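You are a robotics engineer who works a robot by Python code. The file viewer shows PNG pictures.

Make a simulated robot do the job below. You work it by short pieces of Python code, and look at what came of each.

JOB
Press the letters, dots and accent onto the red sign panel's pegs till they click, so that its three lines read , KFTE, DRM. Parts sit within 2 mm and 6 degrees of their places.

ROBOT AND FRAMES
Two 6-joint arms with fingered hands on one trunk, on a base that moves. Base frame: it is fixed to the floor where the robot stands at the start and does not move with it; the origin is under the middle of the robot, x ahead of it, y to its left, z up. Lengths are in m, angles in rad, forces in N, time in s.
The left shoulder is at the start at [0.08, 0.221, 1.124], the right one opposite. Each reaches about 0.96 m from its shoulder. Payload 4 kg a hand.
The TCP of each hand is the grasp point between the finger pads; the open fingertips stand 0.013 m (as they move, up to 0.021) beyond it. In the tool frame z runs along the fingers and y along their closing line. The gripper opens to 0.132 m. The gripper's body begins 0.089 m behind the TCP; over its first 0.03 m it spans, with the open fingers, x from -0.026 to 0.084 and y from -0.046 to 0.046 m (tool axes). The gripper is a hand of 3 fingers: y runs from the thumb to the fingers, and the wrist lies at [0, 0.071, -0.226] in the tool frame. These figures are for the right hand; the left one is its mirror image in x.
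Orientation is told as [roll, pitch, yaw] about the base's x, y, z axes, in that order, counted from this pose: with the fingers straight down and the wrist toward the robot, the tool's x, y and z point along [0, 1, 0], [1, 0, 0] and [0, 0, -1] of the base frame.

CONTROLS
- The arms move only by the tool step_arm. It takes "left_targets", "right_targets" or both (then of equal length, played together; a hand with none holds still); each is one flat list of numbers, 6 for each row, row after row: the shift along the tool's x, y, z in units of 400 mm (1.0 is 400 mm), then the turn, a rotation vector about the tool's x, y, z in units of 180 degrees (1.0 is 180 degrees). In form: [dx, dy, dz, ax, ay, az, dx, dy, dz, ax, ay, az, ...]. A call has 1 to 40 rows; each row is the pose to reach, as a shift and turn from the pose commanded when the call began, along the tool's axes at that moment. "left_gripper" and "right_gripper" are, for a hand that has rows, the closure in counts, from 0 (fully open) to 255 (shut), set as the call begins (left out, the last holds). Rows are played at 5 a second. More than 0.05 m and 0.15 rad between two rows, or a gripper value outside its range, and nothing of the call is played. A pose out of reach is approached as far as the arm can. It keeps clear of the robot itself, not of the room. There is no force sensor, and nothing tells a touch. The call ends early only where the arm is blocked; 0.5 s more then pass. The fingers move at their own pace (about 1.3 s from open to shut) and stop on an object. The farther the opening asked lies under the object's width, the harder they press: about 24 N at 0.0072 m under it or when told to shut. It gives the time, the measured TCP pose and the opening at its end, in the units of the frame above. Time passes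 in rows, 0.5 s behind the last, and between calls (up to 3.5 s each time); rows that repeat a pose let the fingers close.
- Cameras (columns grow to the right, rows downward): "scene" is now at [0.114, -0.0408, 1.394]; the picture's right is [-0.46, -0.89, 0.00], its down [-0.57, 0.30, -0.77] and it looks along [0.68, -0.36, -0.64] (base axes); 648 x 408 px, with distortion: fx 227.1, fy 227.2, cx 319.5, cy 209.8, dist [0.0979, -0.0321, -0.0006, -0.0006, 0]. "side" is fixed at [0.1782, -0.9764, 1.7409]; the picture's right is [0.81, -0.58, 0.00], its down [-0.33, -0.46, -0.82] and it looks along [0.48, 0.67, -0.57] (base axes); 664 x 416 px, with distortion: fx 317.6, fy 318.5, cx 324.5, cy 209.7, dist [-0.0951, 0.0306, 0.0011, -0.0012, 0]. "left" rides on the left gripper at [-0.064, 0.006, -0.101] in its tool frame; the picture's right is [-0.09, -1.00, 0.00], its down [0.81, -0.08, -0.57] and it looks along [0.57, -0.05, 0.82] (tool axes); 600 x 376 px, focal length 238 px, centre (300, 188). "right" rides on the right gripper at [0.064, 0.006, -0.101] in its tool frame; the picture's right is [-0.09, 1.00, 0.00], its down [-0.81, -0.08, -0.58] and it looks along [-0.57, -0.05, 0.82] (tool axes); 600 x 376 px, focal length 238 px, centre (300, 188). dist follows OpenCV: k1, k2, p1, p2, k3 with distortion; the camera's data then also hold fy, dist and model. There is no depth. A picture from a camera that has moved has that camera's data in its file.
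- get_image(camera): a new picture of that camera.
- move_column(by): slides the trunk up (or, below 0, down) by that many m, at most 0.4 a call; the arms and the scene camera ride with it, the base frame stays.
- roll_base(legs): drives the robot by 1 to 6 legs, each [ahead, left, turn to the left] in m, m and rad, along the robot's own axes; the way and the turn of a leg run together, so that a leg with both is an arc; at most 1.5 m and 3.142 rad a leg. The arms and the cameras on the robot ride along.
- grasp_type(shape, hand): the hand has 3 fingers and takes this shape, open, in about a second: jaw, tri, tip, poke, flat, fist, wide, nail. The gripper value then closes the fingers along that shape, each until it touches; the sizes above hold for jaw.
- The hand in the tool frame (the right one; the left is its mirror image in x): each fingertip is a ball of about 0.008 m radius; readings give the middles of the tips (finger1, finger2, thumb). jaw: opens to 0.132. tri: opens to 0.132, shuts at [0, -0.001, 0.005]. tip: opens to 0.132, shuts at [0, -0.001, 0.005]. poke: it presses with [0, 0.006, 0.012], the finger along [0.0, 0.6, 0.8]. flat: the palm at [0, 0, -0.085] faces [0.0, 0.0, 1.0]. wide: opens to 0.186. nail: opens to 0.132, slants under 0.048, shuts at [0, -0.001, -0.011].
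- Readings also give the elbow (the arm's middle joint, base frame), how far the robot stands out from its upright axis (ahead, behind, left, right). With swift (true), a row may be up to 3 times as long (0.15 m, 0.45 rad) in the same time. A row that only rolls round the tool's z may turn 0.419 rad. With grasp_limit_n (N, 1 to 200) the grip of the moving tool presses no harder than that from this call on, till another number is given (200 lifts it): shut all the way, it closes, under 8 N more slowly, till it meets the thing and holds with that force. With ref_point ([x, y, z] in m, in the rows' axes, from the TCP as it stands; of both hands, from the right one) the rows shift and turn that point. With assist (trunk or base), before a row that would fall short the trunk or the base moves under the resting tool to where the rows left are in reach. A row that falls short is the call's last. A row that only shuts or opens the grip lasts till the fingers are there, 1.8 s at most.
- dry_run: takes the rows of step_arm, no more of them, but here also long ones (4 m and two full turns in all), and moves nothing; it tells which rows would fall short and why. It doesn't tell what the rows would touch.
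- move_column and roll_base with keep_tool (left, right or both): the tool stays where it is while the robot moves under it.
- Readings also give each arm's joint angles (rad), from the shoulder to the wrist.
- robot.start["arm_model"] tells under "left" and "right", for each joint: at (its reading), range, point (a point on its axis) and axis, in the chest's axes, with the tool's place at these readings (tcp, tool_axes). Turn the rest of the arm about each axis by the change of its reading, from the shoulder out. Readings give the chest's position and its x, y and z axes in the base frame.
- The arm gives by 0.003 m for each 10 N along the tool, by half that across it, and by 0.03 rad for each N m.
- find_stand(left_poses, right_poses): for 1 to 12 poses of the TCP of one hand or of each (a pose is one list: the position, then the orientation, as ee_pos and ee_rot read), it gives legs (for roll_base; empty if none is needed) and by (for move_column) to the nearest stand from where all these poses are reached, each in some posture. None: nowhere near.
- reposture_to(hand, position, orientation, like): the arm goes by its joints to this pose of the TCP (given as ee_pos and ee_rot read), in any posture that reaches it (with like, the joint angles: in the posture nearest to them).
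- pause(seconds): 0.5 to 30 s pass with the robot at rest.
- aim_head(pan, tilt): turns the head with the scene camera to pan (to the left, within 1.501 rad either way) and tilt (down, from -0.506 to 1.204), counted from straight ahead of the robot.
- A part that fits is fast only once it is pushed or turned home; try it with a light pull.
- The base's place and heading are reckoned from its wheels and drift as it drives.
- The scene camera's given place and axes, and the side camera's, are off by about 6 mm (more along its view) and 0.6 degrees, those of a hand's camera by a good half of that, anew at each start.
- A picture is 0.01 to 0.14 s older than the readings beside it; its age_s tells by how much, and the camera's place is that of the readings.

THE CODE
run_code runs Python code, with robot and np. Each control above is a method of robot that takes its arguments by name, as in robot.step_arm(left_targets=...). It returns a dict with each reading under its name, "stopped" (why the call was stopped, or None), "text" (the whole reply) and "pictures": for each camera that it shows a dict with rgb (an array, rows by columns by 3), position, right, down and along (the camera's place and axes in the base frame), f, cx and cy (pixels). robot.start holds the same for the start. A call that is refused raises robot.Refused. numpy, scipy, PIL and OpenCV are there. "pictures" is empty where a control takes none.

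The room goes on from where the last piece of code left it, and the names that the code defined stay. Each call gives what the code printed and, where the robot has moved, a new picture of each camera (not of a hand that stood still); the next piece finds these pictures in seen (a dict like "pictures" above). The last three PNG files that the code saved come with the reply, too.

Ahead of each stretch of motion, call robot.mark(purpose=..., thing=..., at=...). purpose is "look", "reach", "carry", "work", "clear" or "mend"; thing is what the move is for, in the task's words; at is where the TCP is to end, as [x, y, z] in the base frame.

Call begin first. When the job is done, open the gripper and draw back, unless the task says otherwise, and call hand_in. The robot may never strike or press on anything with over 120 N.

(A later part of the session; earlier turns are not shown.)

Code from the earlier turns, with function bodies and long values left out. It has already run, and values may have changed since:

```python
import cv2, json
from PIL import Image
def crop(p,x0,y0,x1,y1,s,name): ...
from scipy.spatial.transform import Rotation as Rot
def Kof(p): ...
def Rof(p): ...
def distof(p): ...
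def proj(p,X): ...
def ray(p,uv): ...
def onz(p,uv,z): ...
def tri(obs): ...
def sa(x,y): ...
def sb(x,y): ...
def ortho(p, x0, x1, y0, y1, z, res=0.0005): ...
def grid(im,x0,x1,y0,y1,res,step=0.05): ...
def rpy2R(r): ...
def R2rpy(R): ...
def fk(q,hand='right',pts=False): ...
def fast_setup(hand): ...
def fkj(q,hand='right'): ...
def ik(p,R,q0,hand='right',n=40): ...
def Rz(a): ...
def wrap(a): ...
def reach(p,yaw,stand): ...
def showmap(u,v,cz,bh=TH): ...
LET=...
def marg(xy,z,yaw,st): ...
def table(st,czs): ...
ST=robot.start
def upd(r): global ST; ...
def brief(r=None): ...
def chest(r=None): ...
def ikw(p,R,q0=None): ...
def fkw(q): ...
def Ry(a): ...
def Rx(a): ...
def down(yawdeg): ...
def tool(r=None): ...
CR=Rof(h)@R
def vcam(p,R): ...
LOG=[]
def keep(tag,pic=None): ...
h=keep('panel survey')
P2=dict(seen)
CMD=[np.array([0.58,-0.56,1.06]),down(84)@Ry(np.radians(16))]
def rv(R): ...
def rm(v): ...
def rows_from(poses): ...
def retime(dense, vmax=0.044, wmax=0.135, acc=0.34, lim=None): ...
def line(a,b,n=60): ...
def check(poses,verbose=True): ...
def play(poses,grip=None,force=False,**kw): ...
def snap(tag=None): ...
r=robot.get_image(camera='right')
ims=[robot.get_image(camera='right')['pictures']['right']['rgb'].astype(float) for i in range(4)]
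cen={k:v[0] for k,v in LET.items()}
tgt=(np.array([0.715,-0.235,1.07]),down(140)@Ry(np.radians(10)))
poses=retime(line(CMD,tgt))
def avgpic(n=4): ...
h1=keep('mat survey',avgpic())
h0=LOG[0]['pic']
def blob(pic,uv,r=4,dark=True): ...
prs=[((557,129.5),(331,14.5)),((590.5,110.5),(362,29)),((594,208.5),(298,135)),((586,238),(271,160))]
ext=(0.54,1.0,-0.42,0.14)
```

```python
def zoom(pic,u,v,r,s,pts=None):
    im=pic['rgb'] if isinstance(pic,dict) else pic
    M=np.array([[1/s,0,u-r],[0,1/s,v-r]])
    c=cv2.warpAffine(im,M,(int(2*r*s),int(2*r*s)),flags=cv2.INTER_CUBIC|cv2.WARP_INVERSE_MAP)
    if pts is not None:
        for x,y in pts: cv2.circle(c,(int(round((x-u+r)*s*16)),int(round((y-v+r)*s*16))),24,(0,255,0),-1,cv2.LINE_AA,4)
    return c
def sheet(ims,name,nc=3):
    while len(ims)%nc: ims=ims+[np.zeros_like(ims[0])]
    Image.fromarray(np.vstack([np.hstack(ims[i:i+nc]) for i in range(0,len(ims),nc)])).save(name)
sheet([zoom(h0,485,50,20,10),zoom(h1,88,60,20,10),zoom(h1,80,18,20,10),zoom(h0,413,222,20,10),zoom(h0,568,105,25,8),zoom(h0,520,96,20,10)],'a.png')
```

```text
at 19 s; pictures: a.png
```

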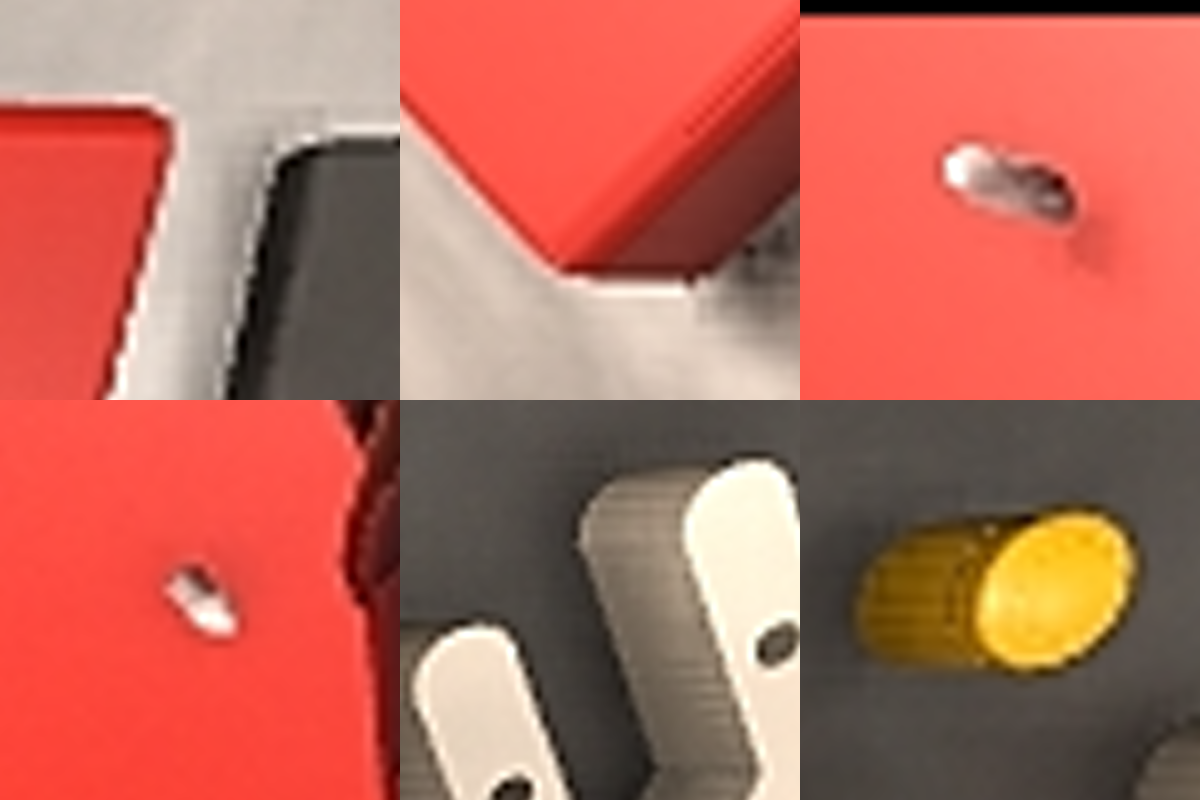

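```python
def zp(u,v,r,s,x,y): return (u-r+(x%(2*r*s))/s, v-r+(y%(2*r*s))/s)
print('peg tip',tri([(h1,zp(80,18,20,10,958,166)),(h0,zp(413,222,20,10,224,625))]))
print('peg base',tri([(h1,zp(80,18,20,10,1050,198)),(h0,zp(413,222,20,10,188,586))]))
print('panel corner',tri([(h1,zp(88,60,20,10,562,268)),(h0,zp(485,50,20,10,170,118))]))
def vertz(pic,top,ztop,bot):
    X=onz(pic,top,ztop)[0]
    zs=np.arange(ztop-0.04,ztop,0.0001);e=np.linalg.norm(proj(pic,np.c_[np.full(len(zs),X[0]),np.full(len(zs),X[1]),zs])-bot,axis=1)
    return zs[e.argmin()],e.min()
print('letter bottom',vertz(h0,zp(568,105,25,8,684,515),0.9,zp(568,105,25,8,580,540)))
print('panel bottom',vertz(h1,zp(88,60,20,10,562,268),0.892,zp(88,60,20,10,700,278)))
for z in (0.898,0.9,0.902): print('dot',z,vertz(h0,zp(520,96,20,10,1055,590),z,zp(520,96,20,10,922,592)),onz(h0,zp(520,96,20,10,1055,590),z))
print('dot2', tri([(h0,(540.5,260.5)),(h1,(227,141.5))]),tri([(h0,(583.5,276.5)),(h1,(244.8,191))]))
ZT=0.8997
ext=(0.54,1.0,-0.42,0.14)
O1=ortho(h1,*ext,ZT,0.0004)
ext2=(0.54,0.86,-0.38,-0.18)
sheet([ortho(h0,*ext2,ZT,0.0004),ortho(h1,*ext2,ZT,0.0004)],'a.png',2)
Image.fromarray(grid(ortho(P2['scene'],*ext,ZT,0.0005),*ext,0.0005)).save('b.png')
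```

```text
peg tip (array([ 0.75574704, -0.44275732,  0.90770259]), [array([ 38.41, -21.75]), array([ 2.49, 30.61])])
peg base (array([ 0.75599756, -0.44322079,  0.89698106]), [array([ 36.62, -21.62]), array([ 2.23, 29.95])])
panel corner (array([ 0.63918229, -0.39177831,  1.04220251]), [array([  42.06, -385.76]), array([117.96, 171.03])])
letter bottom (np.float64(0.8865999999999971), np.float64(2.6452605035006393))
panel bottom (np.float64(0.8725999999999977), np.float64(0.38158588587142883))
dot 0.898 (np.float64(0.8806999999999975), np.float64(0.3694739723308994)) [[ 0.58171254 -0.3220626   0.898     ]]
dot 0.9 (np.float64(0.8827999999999975), np.float64(0.3697161547299338)) [[ 0.58146046 -0.32371125  0.9       ]]
dot 0.902 (np.float64(0.8848999999999975), np.float64(0.37086590420656435)) [[ 0.58120839 -0.32535989  0.902     ]]
dot2 (array([ 0.79690592, -0.2830063 ,  0.90059964]), [array([ 0.03, -0.16]), array([-0.17,  0.07])]) (array([ 0.83220278, -0.22598145,  0.90189604]), [array([-0.03,  0.17]), array([ 0.16, -0.08])])
at 19 s; pictures: a.png, b.png
```

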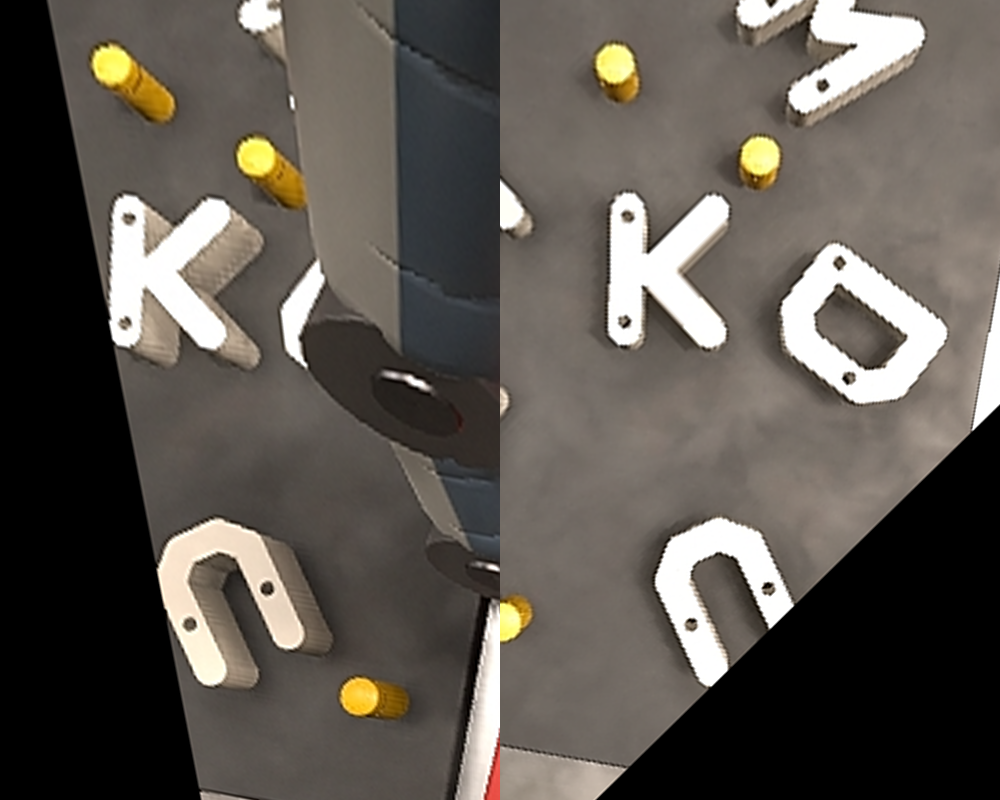

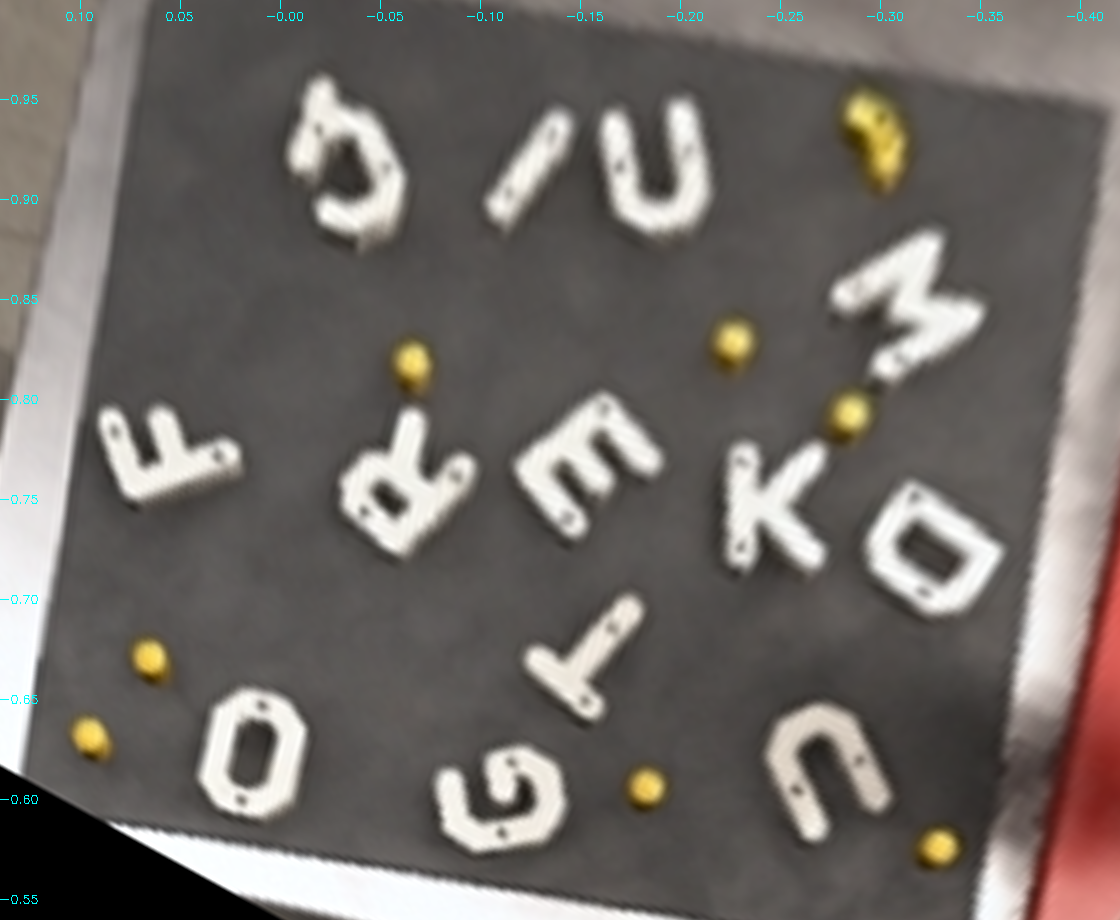

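```python
sheet([zoom(h0,412,287,20,10),zoom(h0,570,118,40,5),zoom(h1,365,225,25,8),zoom(h1,262,265,20,10),zoom(h0,571,215,25,8),zoom(h0,262,265,20,10)],'a.png')
print(proj(h0,onz(h1,zp(88,60,20,10,562,268),0.89)),proj(h0,onz(h1,zp(80,18,20,10,1050,198),0.89)))
def sidecheck(pic,ext,zs,name):
    # outline of the white top face, drawn again at lower heights
    o=ortho(pic,*ext,ZT,0.0002);g=cv2.GaussianBlur(o.min(2),(0,0),1.5)
    cs,_=cv2.findContours((g>165).astype(np.uint8),cv2.RETR_CCOMP,cv2.CHAIN_APPROX_NONE)
    c=max(cs,key=cv2.contourArea)[:,0,:]
    XY=np.c_[ext[1]-c[:,1]*0.0002,ext[3]-c[:,0]*0.0002]
    ims=[]
    for z in zs:
        uv=proj(pic,np.c_[XY,np.full(len(XY),z)]);cu=uv.mean(0)
        im=zoom(pic,cu[0],cu[1],40,6)
        pp=((uv-cu+40)*6*16).astype(np.int32)
        for a in pp[::6]: cv2.circle(im,tuple(int(x) for x in a),10,(0,255,0),-1,cv2.LINE_AA,4)
        ims.append(im)
    return ims
sheet(sidecheck(h0,(0.57,0.66,-0.31,-0.23),[ZT-.013,ZT-.015,ZT-.017],'')+sidecheck(h1,(0.715,0.81,-0.11,-0.02),[ZT-.013,ZT-.015,ZT-.017],''),'b.png')
```

```text
[[411.24478497 299.29645069]] [[396.72666984 276.65111134]]
at 19 s; pictures: a.png, b.png
```

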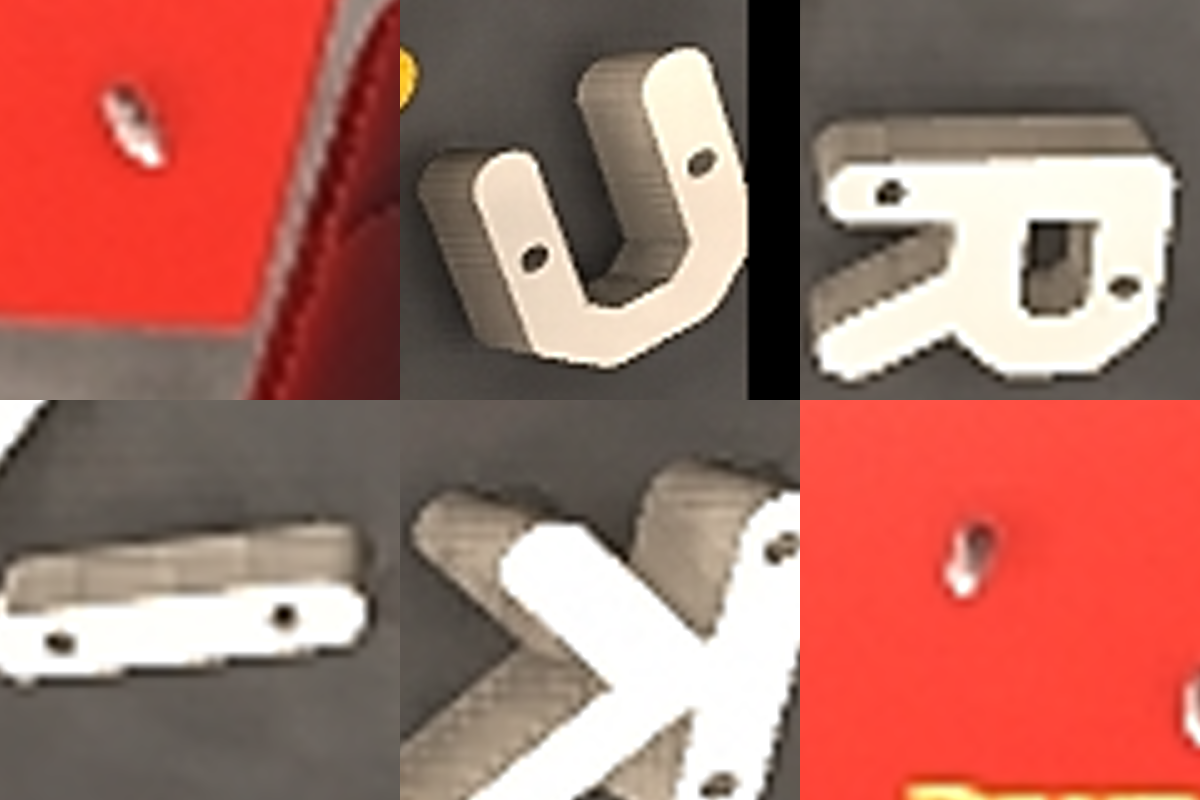

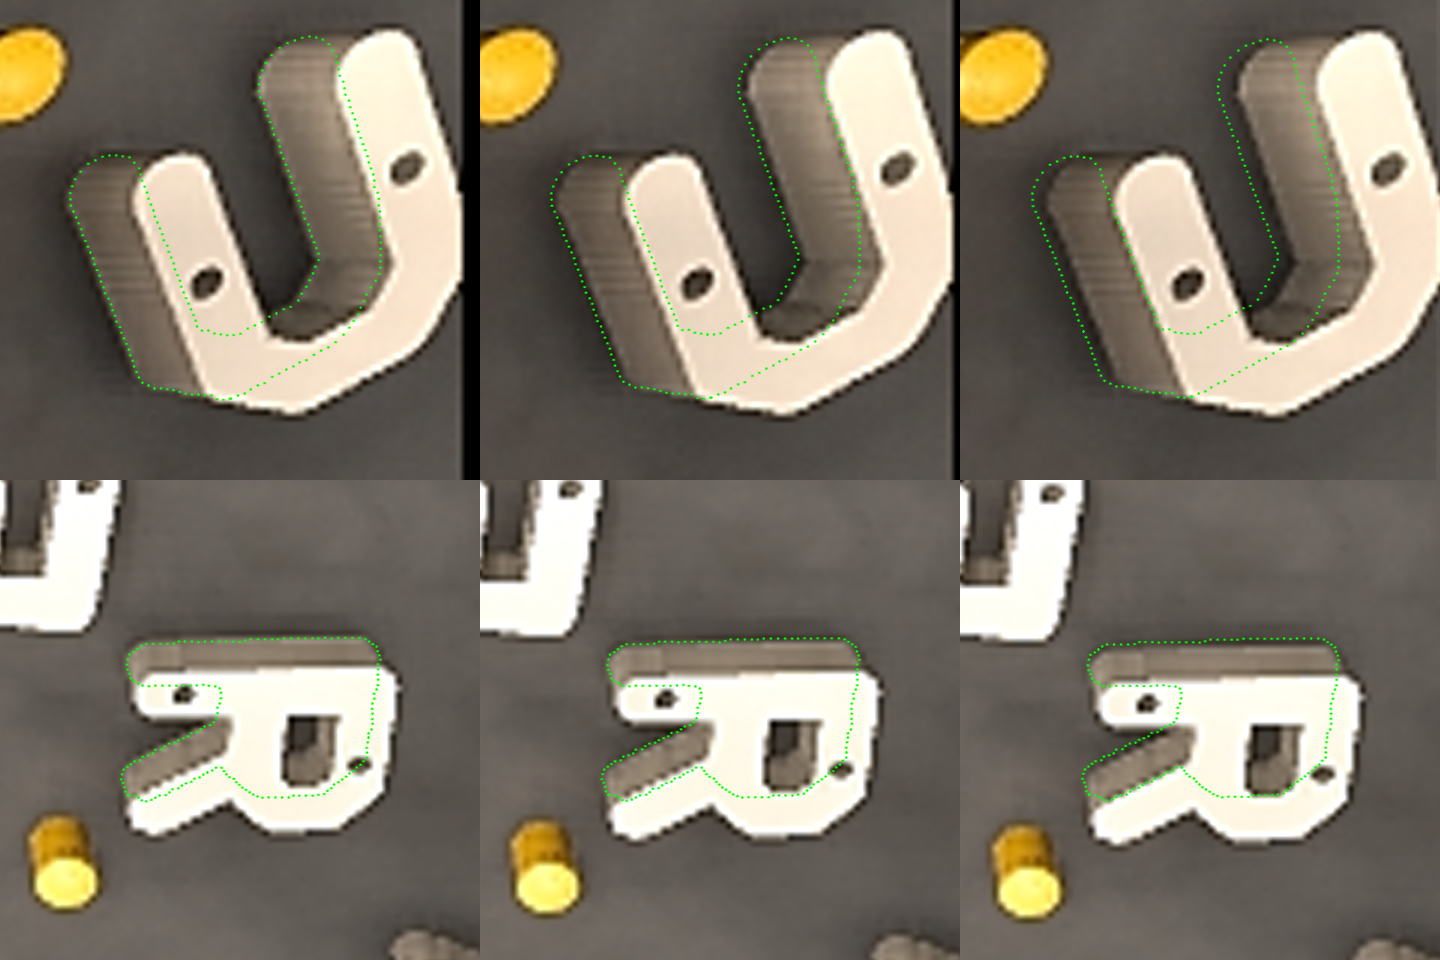

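```python
print('peg tip',tri([(h1,zp(80,18,20,10,956,165)),(h0,zp(412,287,20,10,154,156))]))
print('peg base',tri([(h1,zp(80,18,20,10,1052,199)),(h0,zp(412,287,20,10,121,104))]))
print('corner',tri([(h1,zp(88,60,20,10,562,268)),(h0,zp(412,287,20,10,252,330))]))
print('dot',tri([(h0,(540.5,260.5)),(h1,(227,141.5))]))
# rough peg list (middle of each peg) from the rectified picture of view 0
pp={'C':[(877,729),(848,654)],'I':[(706,712),(722,638)],'dI':[(695,765)],'G':[(614,658),(551,621)],'acc':[(572,735),(550,730)],
'K':[(1047,560),(1071,476)],'O':[(888,526),(911,430)],'dO1':[(910,575)],'dO2':[(849,561)],'F':[(732,490),(810,415)],'T':[(651,471),(640,393)],'E':[(524,442),(484,331)],
'D':[(1039,324),(1122,279)],'Ua':[(978,300),(909,283)],'dUa1':[(954,381)],'dUa2':[(894,366)],'R':[(793,300),(855,223)],'Ub':[(711,240),(642,224)],'dUb1':[(688,320)],'dUb2':[(628,305)],'M':[(593,170),(513,152)]}
PEGUV0={k:[proj(h0,[0.88-y*.0005,-0.2-x*.0005,0.895])[0] for x,y in v] for k,v in pp.items()}
def holes_in(pic,XY,z,r=3.5):
    return np.array([onz(pic,blob(pic,proj(pic,[*xy,z])[0],r),z)[0][:2] for xy in XY])
def o905(x,y): return onz(h1,proj(h1,[1.0-y*.0004,0.14-x*.0004,0.905]),ZT)[0][:2]
HM={'C':[(495,208),(414,161)],'I':[(696,170),(644,243)],'U1':[(783,207),(864,192)],'M':[(1070,358),(1120,442)],'F':[(163,526),(288,557)],'R':[(466,625),(576,584)],'E':[(758,501),(714,636)],'K':[(929,570),(926,674)],'D':[(1146,729),(1137,616)],'T':[(734,861),(768,771)],'U2':[(1067,936),(992,971)],'G':[(630,1022),(643,935)]}
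HOLE={k:holes_in(h1,[o905(*x) for x in v],ZT,3) for k,v in HM.items()}
pm={'U1':'Ub','U2':'Ua'}
for zmid in (0.893,0.897):
    print(zmid,{k:(round(np.linalg.norm(np.diff(v,axis=0))*1000,1),round(np.linalg.norm(np.diff(onz(h0,PEGUV0[pm.get(k,k)],zmid),axis=0))*1000,1)) for k,v in HOLE.items()})
```

```text
peg tip (array([ 0.7957492 , -0.45918004,  0.91074466]), [array([ 0.89, -0.15]), array([-0.06,  0.57])])
peg base (array([ 0.79664888, -0.45927746,  0.89932172]), [array([ 0.75, -0.14]), array([-0.06,  0.49])])
corner (array([ 0.84096581, -0.44237328,  0.89806631]), [array([ 0.55, -0.13]), array([-0.02,  0.38])])
dot (array([ 0.79690592, -0.2830063 ,  0.90059964]), [array([ 0.03, -0.16]), array([-0.17,  0.07])])
0.893 {'C': (np.float64(39.4), np.float64(40.5)), 'I': (np.float64(35.9), np.float64(38.1)), 'U1': (np.float64(33.9), np.float64(35.7)), 'M': (np.float64(39.8), np.float64(41.3)), 'F': (np.float64(52.2), np.float64(54.5)), 'R': (np.float64(47.8), np.float64(49.8)), 'E': (np.float64(57.1), np.float64(59.4)), 'K': (np.float64(42.2), np.float64(44.0)), 'D': (np.float64(46.3), np.float64(47.5)), 'T': (np.float64(39.0), np.float64(39.7)), 'U2': (np.float64(33.6), np.float64(35.8)), 'G': (np.float64(35.1), np.float64(36.8))}
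0.897 {'C': (np.float64(39.4), np.float64(39.9)), 'I': (np.float64(35.9), np.float64(37.6)), 'U1': (np.float64(33.9), np.float64(35.2)), 'M': (np.float64(39.8), np.float64(40.7)), 'F': (np.float64(52.2), np.float64(53.7)), 'R': (np.float64(47.8), np.float64(49.1)), 'E': (np.float64(57.1), np.float64(58.6)), 'K': (np.float64(42.2), np.float64(43.4)), 'D': (np.float64(46.3), np.float64(46.9)), 'T': (np.float64(39.0), np.float64(39.1)), 'U2': (np.float64(33.6), np.float64(35.3)), 'G': (np.float64(35.1), np.float64(36.3))}
at 19 s; pictures: none, as the robot has not moved
```

```python
ZP=0.899
PEG={k:onz(h0,v,0.9045)[:,:2] for k,v in PEGUV0.items()}
PEG['K'][0]=PEG['K'][1]+0.0425*np.array([np.cos(np.radians(167.5)),np.sin(np.radians(167.5))])
def fit2(A,B):
    A=np.array(A);B=np.array(B);a=A-A.mean(0);b=B-B.mean(0)
    th=np.arctan2((a[:,0]*b[:,1]-a[:,1]*b[:,0]).sum(),(a*b).sum());R=Rz(th)[:2,:2]
    return th,R,B.mean(0)-R@A.mean(0)
def outline(pic,c,z,thr=175,r=0.05):
    res=0.0002;ext=(c[0]-r,c[0]+r,c[1]-r,c[1]+r)
    o=ortho(pic,*ext,z,res);g=cv2.GaussianBlur(o.min(2),(0,0),2)
    n,lab,stt,cen=cv2.connectedComponentsWithStats((g>thr).astype(np.uint8))
    best=max(range(1,n),key=lambda i:stt[i,4]/(1+(np.linalg.norm(cen[i]-r/res)/60)**2))
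    cs,_=cv2.findContours((lab==best).astype(np.uint8),cv2.RETR_CCOMP,cv2.CHAIN_APPROX_NONE)
    cs=sorted([x[:,0,:] for x in cs if cv2.contourArea(x)>1200],key=lambda x:-len(x))
    return [np.c_[ext[1]-x[:,1]*res,ext[3]-x[:,0]*res] for x in cs]
OUT={k:outline(h1,LET[k][0],ZT) for k in ('C','I','U1','M','F','R','E','K','D','T')}
SC=P2['scene']
OUT['O']=outline(SC,LET['O'][0],ZT,150);OUT['G']=outline(SC,LET['G'][0],ZT,150)
sxy=lambda x,y:np.array([1.0-y*.0005,0.14-x*.0005])
HOLE['O']=np.array([sxy(261,706),sxy(241,800)])
Gs=np.array([sxy(502,832),sxy(517,762)])
OUT['G']=[c+(HOLE['G']-Gs).mean(0) for c in OUT['G']]
th,R,t=fit2(HOLE['U1'],HOLE['U2']);OUT['U2']=[c@R.T+t for c in OUT['U1']]
print('U rot',np.degrees(th))
# panel frame: X = reading right, Y = reading up
UPA=np.arctan2(*(PEG['dI'][0]-PEG['I'][1])[::-1]);print('up angle',np.degrees(UPA), np.degrees(np.arctan2(*(PEG['M'][1]-PEG['M'][0])[::-1]))+90,np.degrees(np.arctan2(*(PEG['Ub'][1]-PEG['Ua'][0])[::-1]))+90)
UPA=np.radians(167.7)
PO=np.array([0.64,-0.585]);PM=np.array([[np.cos(UPA-np.pi/2),np.sin(UPA-np.pi/2)],[np.cos(UPA),np.sin(UPA)]])
def toP(xy): return (np.array(xy)-PO)@PM.T
def fromP(xy): return np.array(xy)@PM+PO
HOLE['I']=HOLE['I']
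SLOT={'C':'C','I':'I','G':'G','K':'K','O':'O','F':'F','T':'T','E':'E','D':'D','U2':'Ua','R':'R','U1':'Ub','M':'M'}
HOLE['K']=HOLE['K'];HOLE['T']=HOLE['T']
import matplotlib;matplotlib.use('Agg');import matplotlib.pyplot as plt
fig,ax=plt.subplots(figsize=(15,13))
OUTP={}
for k,s in SLOT.items():
    th,R,t=fit2(HOLE[k],PEG[s]);OUTP[k]=[toP(c@R.T+t) for c in OUT[k]]
    print(k,'up on mat %.1f'%np.degrees(wrap(UPA-th)),'box',np.round(OUTP[k][0].min(0)*1000,1),np.round(OUTP[k][0].max(0)*1000,1))
    for c in OUTP[k]: ax.plot(*(c*1000).T,'k')
for k,v in PEG.items(): ax.plot(*(toP(v)*1000).T,'ro')
ax.set_aspect('equal');ax.set_xticks(np.arange(-180,181,20));ax.set_yticks(np.arange(-160,161,20));ax.grid();plt.tight_layout();plt.savefig('a.png',dpi=90);plt.close()
```

```text
U rot -164.4955358173444
up angle 167.99770510121644 167.31961650818005 167.2547105268671
Traceback (most recent call last):
  File "code20", line 35, in <module>
    import matplotlib;matplotlib.use('Agg');import matplotlib.pyplot as plt
    ^^^^^^^^^^^^^^^^^
ModuleNotFoundError: No module named 'matplotlib'
at 19 s; pictures: none, as the robot has not moved
```

```python
OUTP={};UPM={}
for k,s in SLOT.items():
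    th,R,t=fit2(HOLE[k],PEG[s]);OUTP[k]=[toP(c@R.T+t) for c in OUT[k]];UPM[k]=wrap(UPA-th)
    print(k,'up on mat %.1f'%np.degrees(UPM[k]),'box',np.round(OUTP[k][0].min(0)*1000,1),np.round(OUTP[k][0].max(0)*1000,1))
def layout(extra=None,name='a.png'):
    s=3800;im=np.full((1240,1440,3),255,np.uint8)
    f=lambda P:np.round(np.c_[720+np.atleast_2d(P)[:,0]*s,620-np.atleast_2d(P)[:,1]*s]).astype(np.int32)
    for a in np.arange(-.18,.181,.02):
        x=f([a,0])[0,0];cv2.line(im,(x,0),(x,1240),(225,225,225));cv2.putText(im,'%d'%round(a*1000),(x-12,12),0,.4,(0,0,200))
        y=f([0,a])[0,1];cv2.line(im,(0,y),(1440,y),(225,225,225));cv2.putText(im,'%d'%round(a*1000),(0,y+4),0,.4,(0,0,200))
    for k in OUTP:
        for c in OUTP[k]: cv2.polylines(im,[f(c)],True,(0,0,0),1)
    for k,v in PEG.items():
        for x in f(toP(v)):
            cv2.circle(im,tuple(int(i) for i in x),8,(255,0,0),-1)
            if k[0]=='d': cv2.circle(im,tuple(int(i) for i in x),int(.007*s),(200,150,0),1)
    for c,r,col in (extra or []): cv2.circle(im,tuple(int(i) for i in f(c)[0]),int(r*s),col,2)
    Image.fromarray(im).save(name)
layout()
sheet([zoom(h0,447,150,40,6),zoom(h0,160,195,40,6),zoom(SC,306,260,12,20)],'b.png')
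```

```text
C up on mat -154.2 box [-85.7  57.7] [-35.5 133.3]
I up on mat -35.7 box [-0.2 70.4] [ 17.7 131.5]
G up on mat 102.4 box [48.2 71. ] [ 96.5 133.6]
K up on mat -1.4 box [-147.8  -38.7] [-100.7   22.3]
O up on mat -10.8 box [-84.1 -41.8] [-35.4  20.8]
F up on mat 109.9 box [-18.4 -41.7] [29.  19.3]
T up on mat 139.1 box [ 48.1 -44.1] [95.1 18.2]
E up on mat -50.4 box [113.2 -44.3] [160.4  17.2]
D up on mat -126.7 box [-151.8 -136.9] [-104.1  -75.2]
U2 up on mat -153.1 box [ -85.9 -138.3] [-38.1 -76.7]
R up on mat 137.1 box [ -19.7 -138.5] [ 27.4 -77.2]
U1 up on mat 10.6 box [  46.5 -138.9] [ 93.9 -77.5]
M up on mat -58.6 box [ 108.9 -139.6] [163.  -78.1]
at 19 s; pictures: a.png, b.png
```

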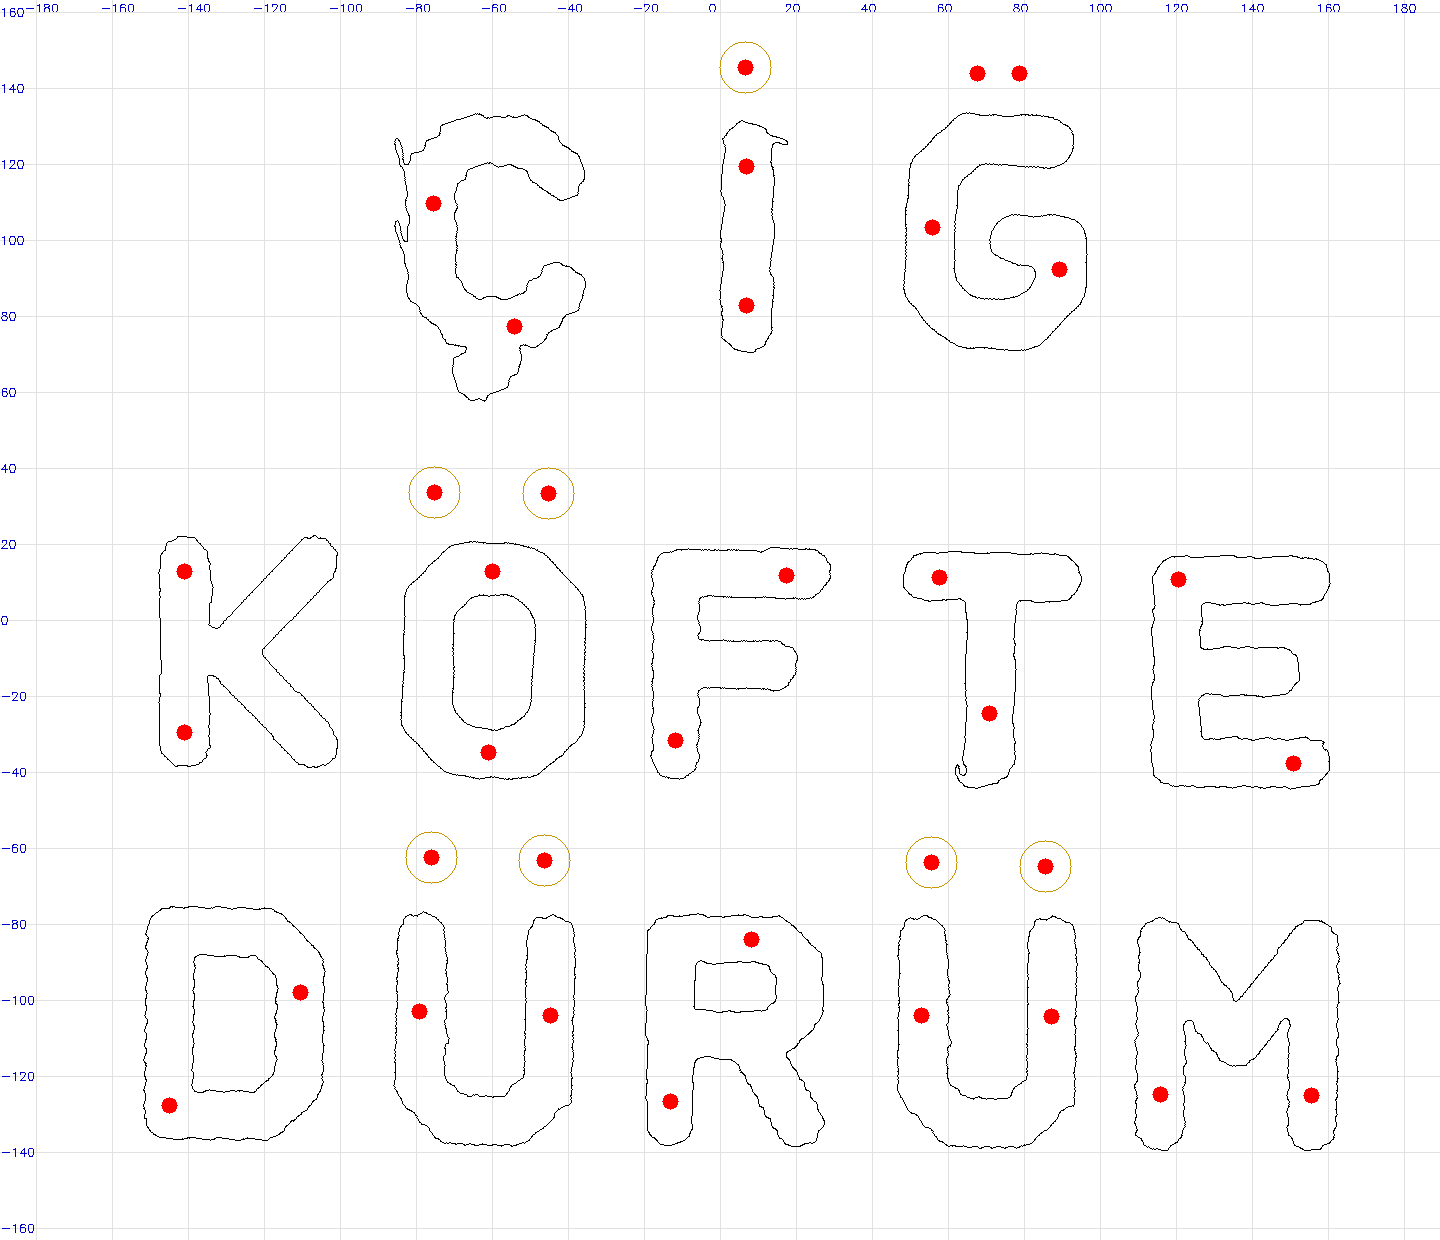

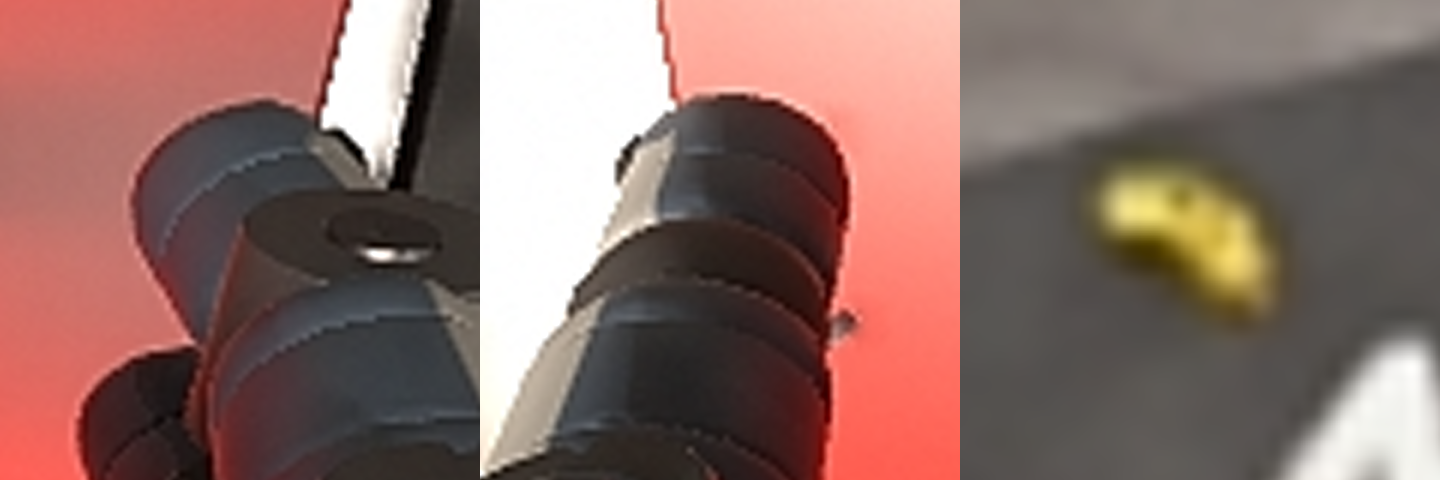

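```python
def cnt(w): return float(np.clip(255*(1-w/0.132),0,255))
def grasp_on_mat(k,g,phi):
    th,R,t=fit2(PEG[SLOT[k]],HOLE[k])
    return R@fromP(np.array(g)/1000)+t, np.degrees(wrap(UPA+th+np.radians(phi)))
DOTS={'d1':(0.5815,-0.3245),'d2':(0.7969,-0.2830),'d3':(0.8322,-0.2260),'d4':tuple(o905(521,443)),'d5':tuple(o905(805,969)),'d6':tuple(sxy(150,659)+[.001,-.002]),'d7':tuple(sxy(89,736)+[.001,-.002])}
GONE=set()
def balls(c,yaw,w):
    R=down(yaw)[:2,:2]
    return np.array([np.array(c)+R@x for x in ([.012,w/2+.008],[-.012,w/2+.008],[0,-w/2-.0085])])
def matclear(k,c,yaw,w):
    B=balls(c,yaw,w);out={}
    for n,cs in OUT.items():
        if n in GONE: continue
        d=np.linalg.norm(np.vstack(cs)[None]-B[:,None],axis=2).min()-.008
        if d<0.02: out[n]=round(d*1000,1)
    for n,x in DOTS.items():
        if n in GONE: continue
        d=np.linalg.norm(B-x,axis=1).min()-.015
        if d<0.02: out[n]=round(d*1000,1)
    return out
c,yaw=grasp_on_mat('D',(-128,-106),-90);print(c,yaw,matclear('D',c,yaw,0.062))
tgt=(np.array([*c,0.945]),down(yaw))
robot.mark(purpose='reach',thing='letter D',at=[*c,0.901])
play(retime(line(CMD,tgt)),grip=cnt(0.062));print(ST['right_fingertips'])
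```

```text
[ 0.72801773 -0.32290833] 143.25428793552365 {'D': np.float64(7.2)}
rows 7 margin 0.17 elbow z 1.08 maxdq 0.13 err 0.0000 qend [ 0.12  0.    0.    1.96 -0.33 -1.34 -2.65]
t 20.9 tcp [ 0.7296 -0.3227  0.9443] err mm [ 1.6  0.2 -0.7] deg [0.23 0.12 0.04] w 0.0615 chest z 1.4513
[[0.0125, 0.039, 0.0058], [-0.012, 0.0395, 0.0056], [0.0004, -0.0403, 0.0042]]
at 21 s; pictures: scene, right, side
```

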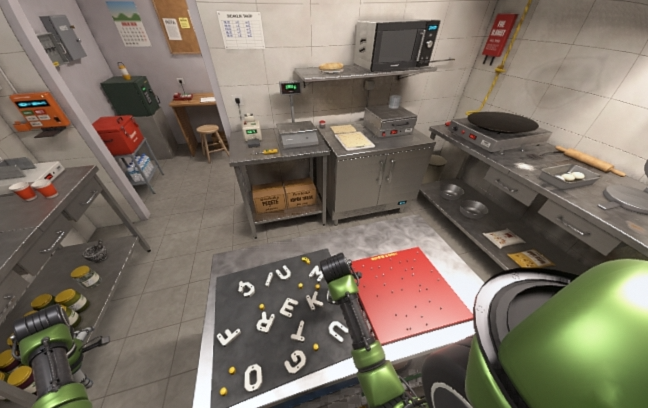

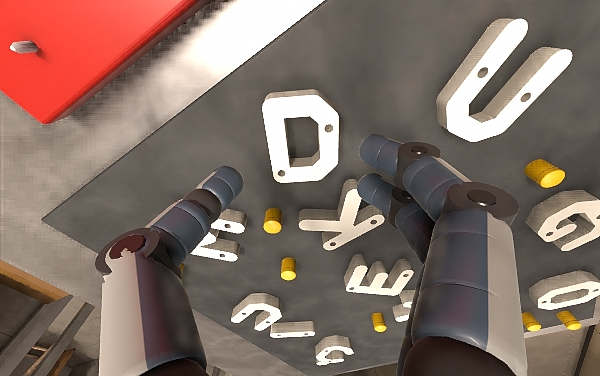

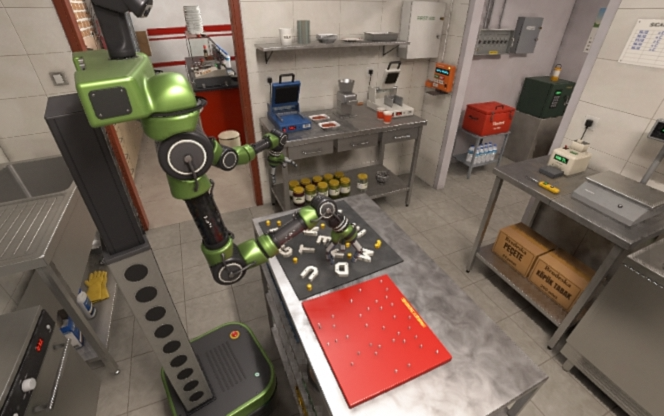

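```python
h2=keep('over D',avgpic())
tc=dict(position=np.array([0.0648,0.0057,-0.102]),right=CR[0],down=CR[1],along=CR[2],f=238.5,cx=300.,cy=188.,rgb=h2['rgb'])
def toolplane(pic,x,res=0.0002,y0=-0.09,y1=0.09,z0=-0.07,z1=0.025):
    t=dict(tc);t['rgb']=pic['rgb']
    YY,ZZ=np.meshgrid(np.arange(y0,y1,res),np.arange(z0,z1,res))
    uv=proj(t,np.c_[np.full(YY.size,x),YY.ravel(),ZZ.ravel()]).reshape(*YY.shape,2).astype(np.float32)
    im=cv2.remap(pic['rgb'],uv[...,0],uv[...,1],cv2.INTER_CUBIC)
    for y in np.arange(y0,y1,.01):
        for z in np.arange(z0,z1,.01): cv2.circle(im,(int((y-y0)/res),int((z-z0)/res)),2,(0,255,255),-1)
    for tip in ST['right_fingertips']: cv2.circle(im,(int((tip[1]-y0)/res),int((tip[2]-z0)/res)),int(.008/res),(0,255,0),1)
    return im
sheet([toolplane(h2,0.0),toolplane(h2,0.012)],'a.png',1)
im=zoom(h2,300,170,130,5)
for tip in ST['right_fingertips']:
    c=np.array(tip);d=c-tc['position'];L=np.linalg.norm(d);d/=L
    a=np.cross(d,[0,1,0]);a/=np.linalg.norm(a);b=np.cross(d,a)
    ring=c+.008*(np.outer(np.cos(np.arange(0,6.28,.15)),a)+np.outer(np.sin(np.arange(0,6.28,.15)),b))
    for x in (proj(tc,ring)-[170,40])*5: cv2.circle(im,(int(x[0]),int(x[1])),1,(0,255,0),-1)
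Image.fromarray(im[300:1100]).save('b.png')
sheet([zoom(h2,25,47,25,10),zoom(h2,543,173,25,10),zoom(h2,272,220,25,10)],'c.png')
```

```text
view 2 over D cam in tool [ 0.0661  0.0057 -0.102 ] rot diff deg [-0.06  0.08 -0.08]
at 21 s; pictures: a.png, b.png, c.png
```

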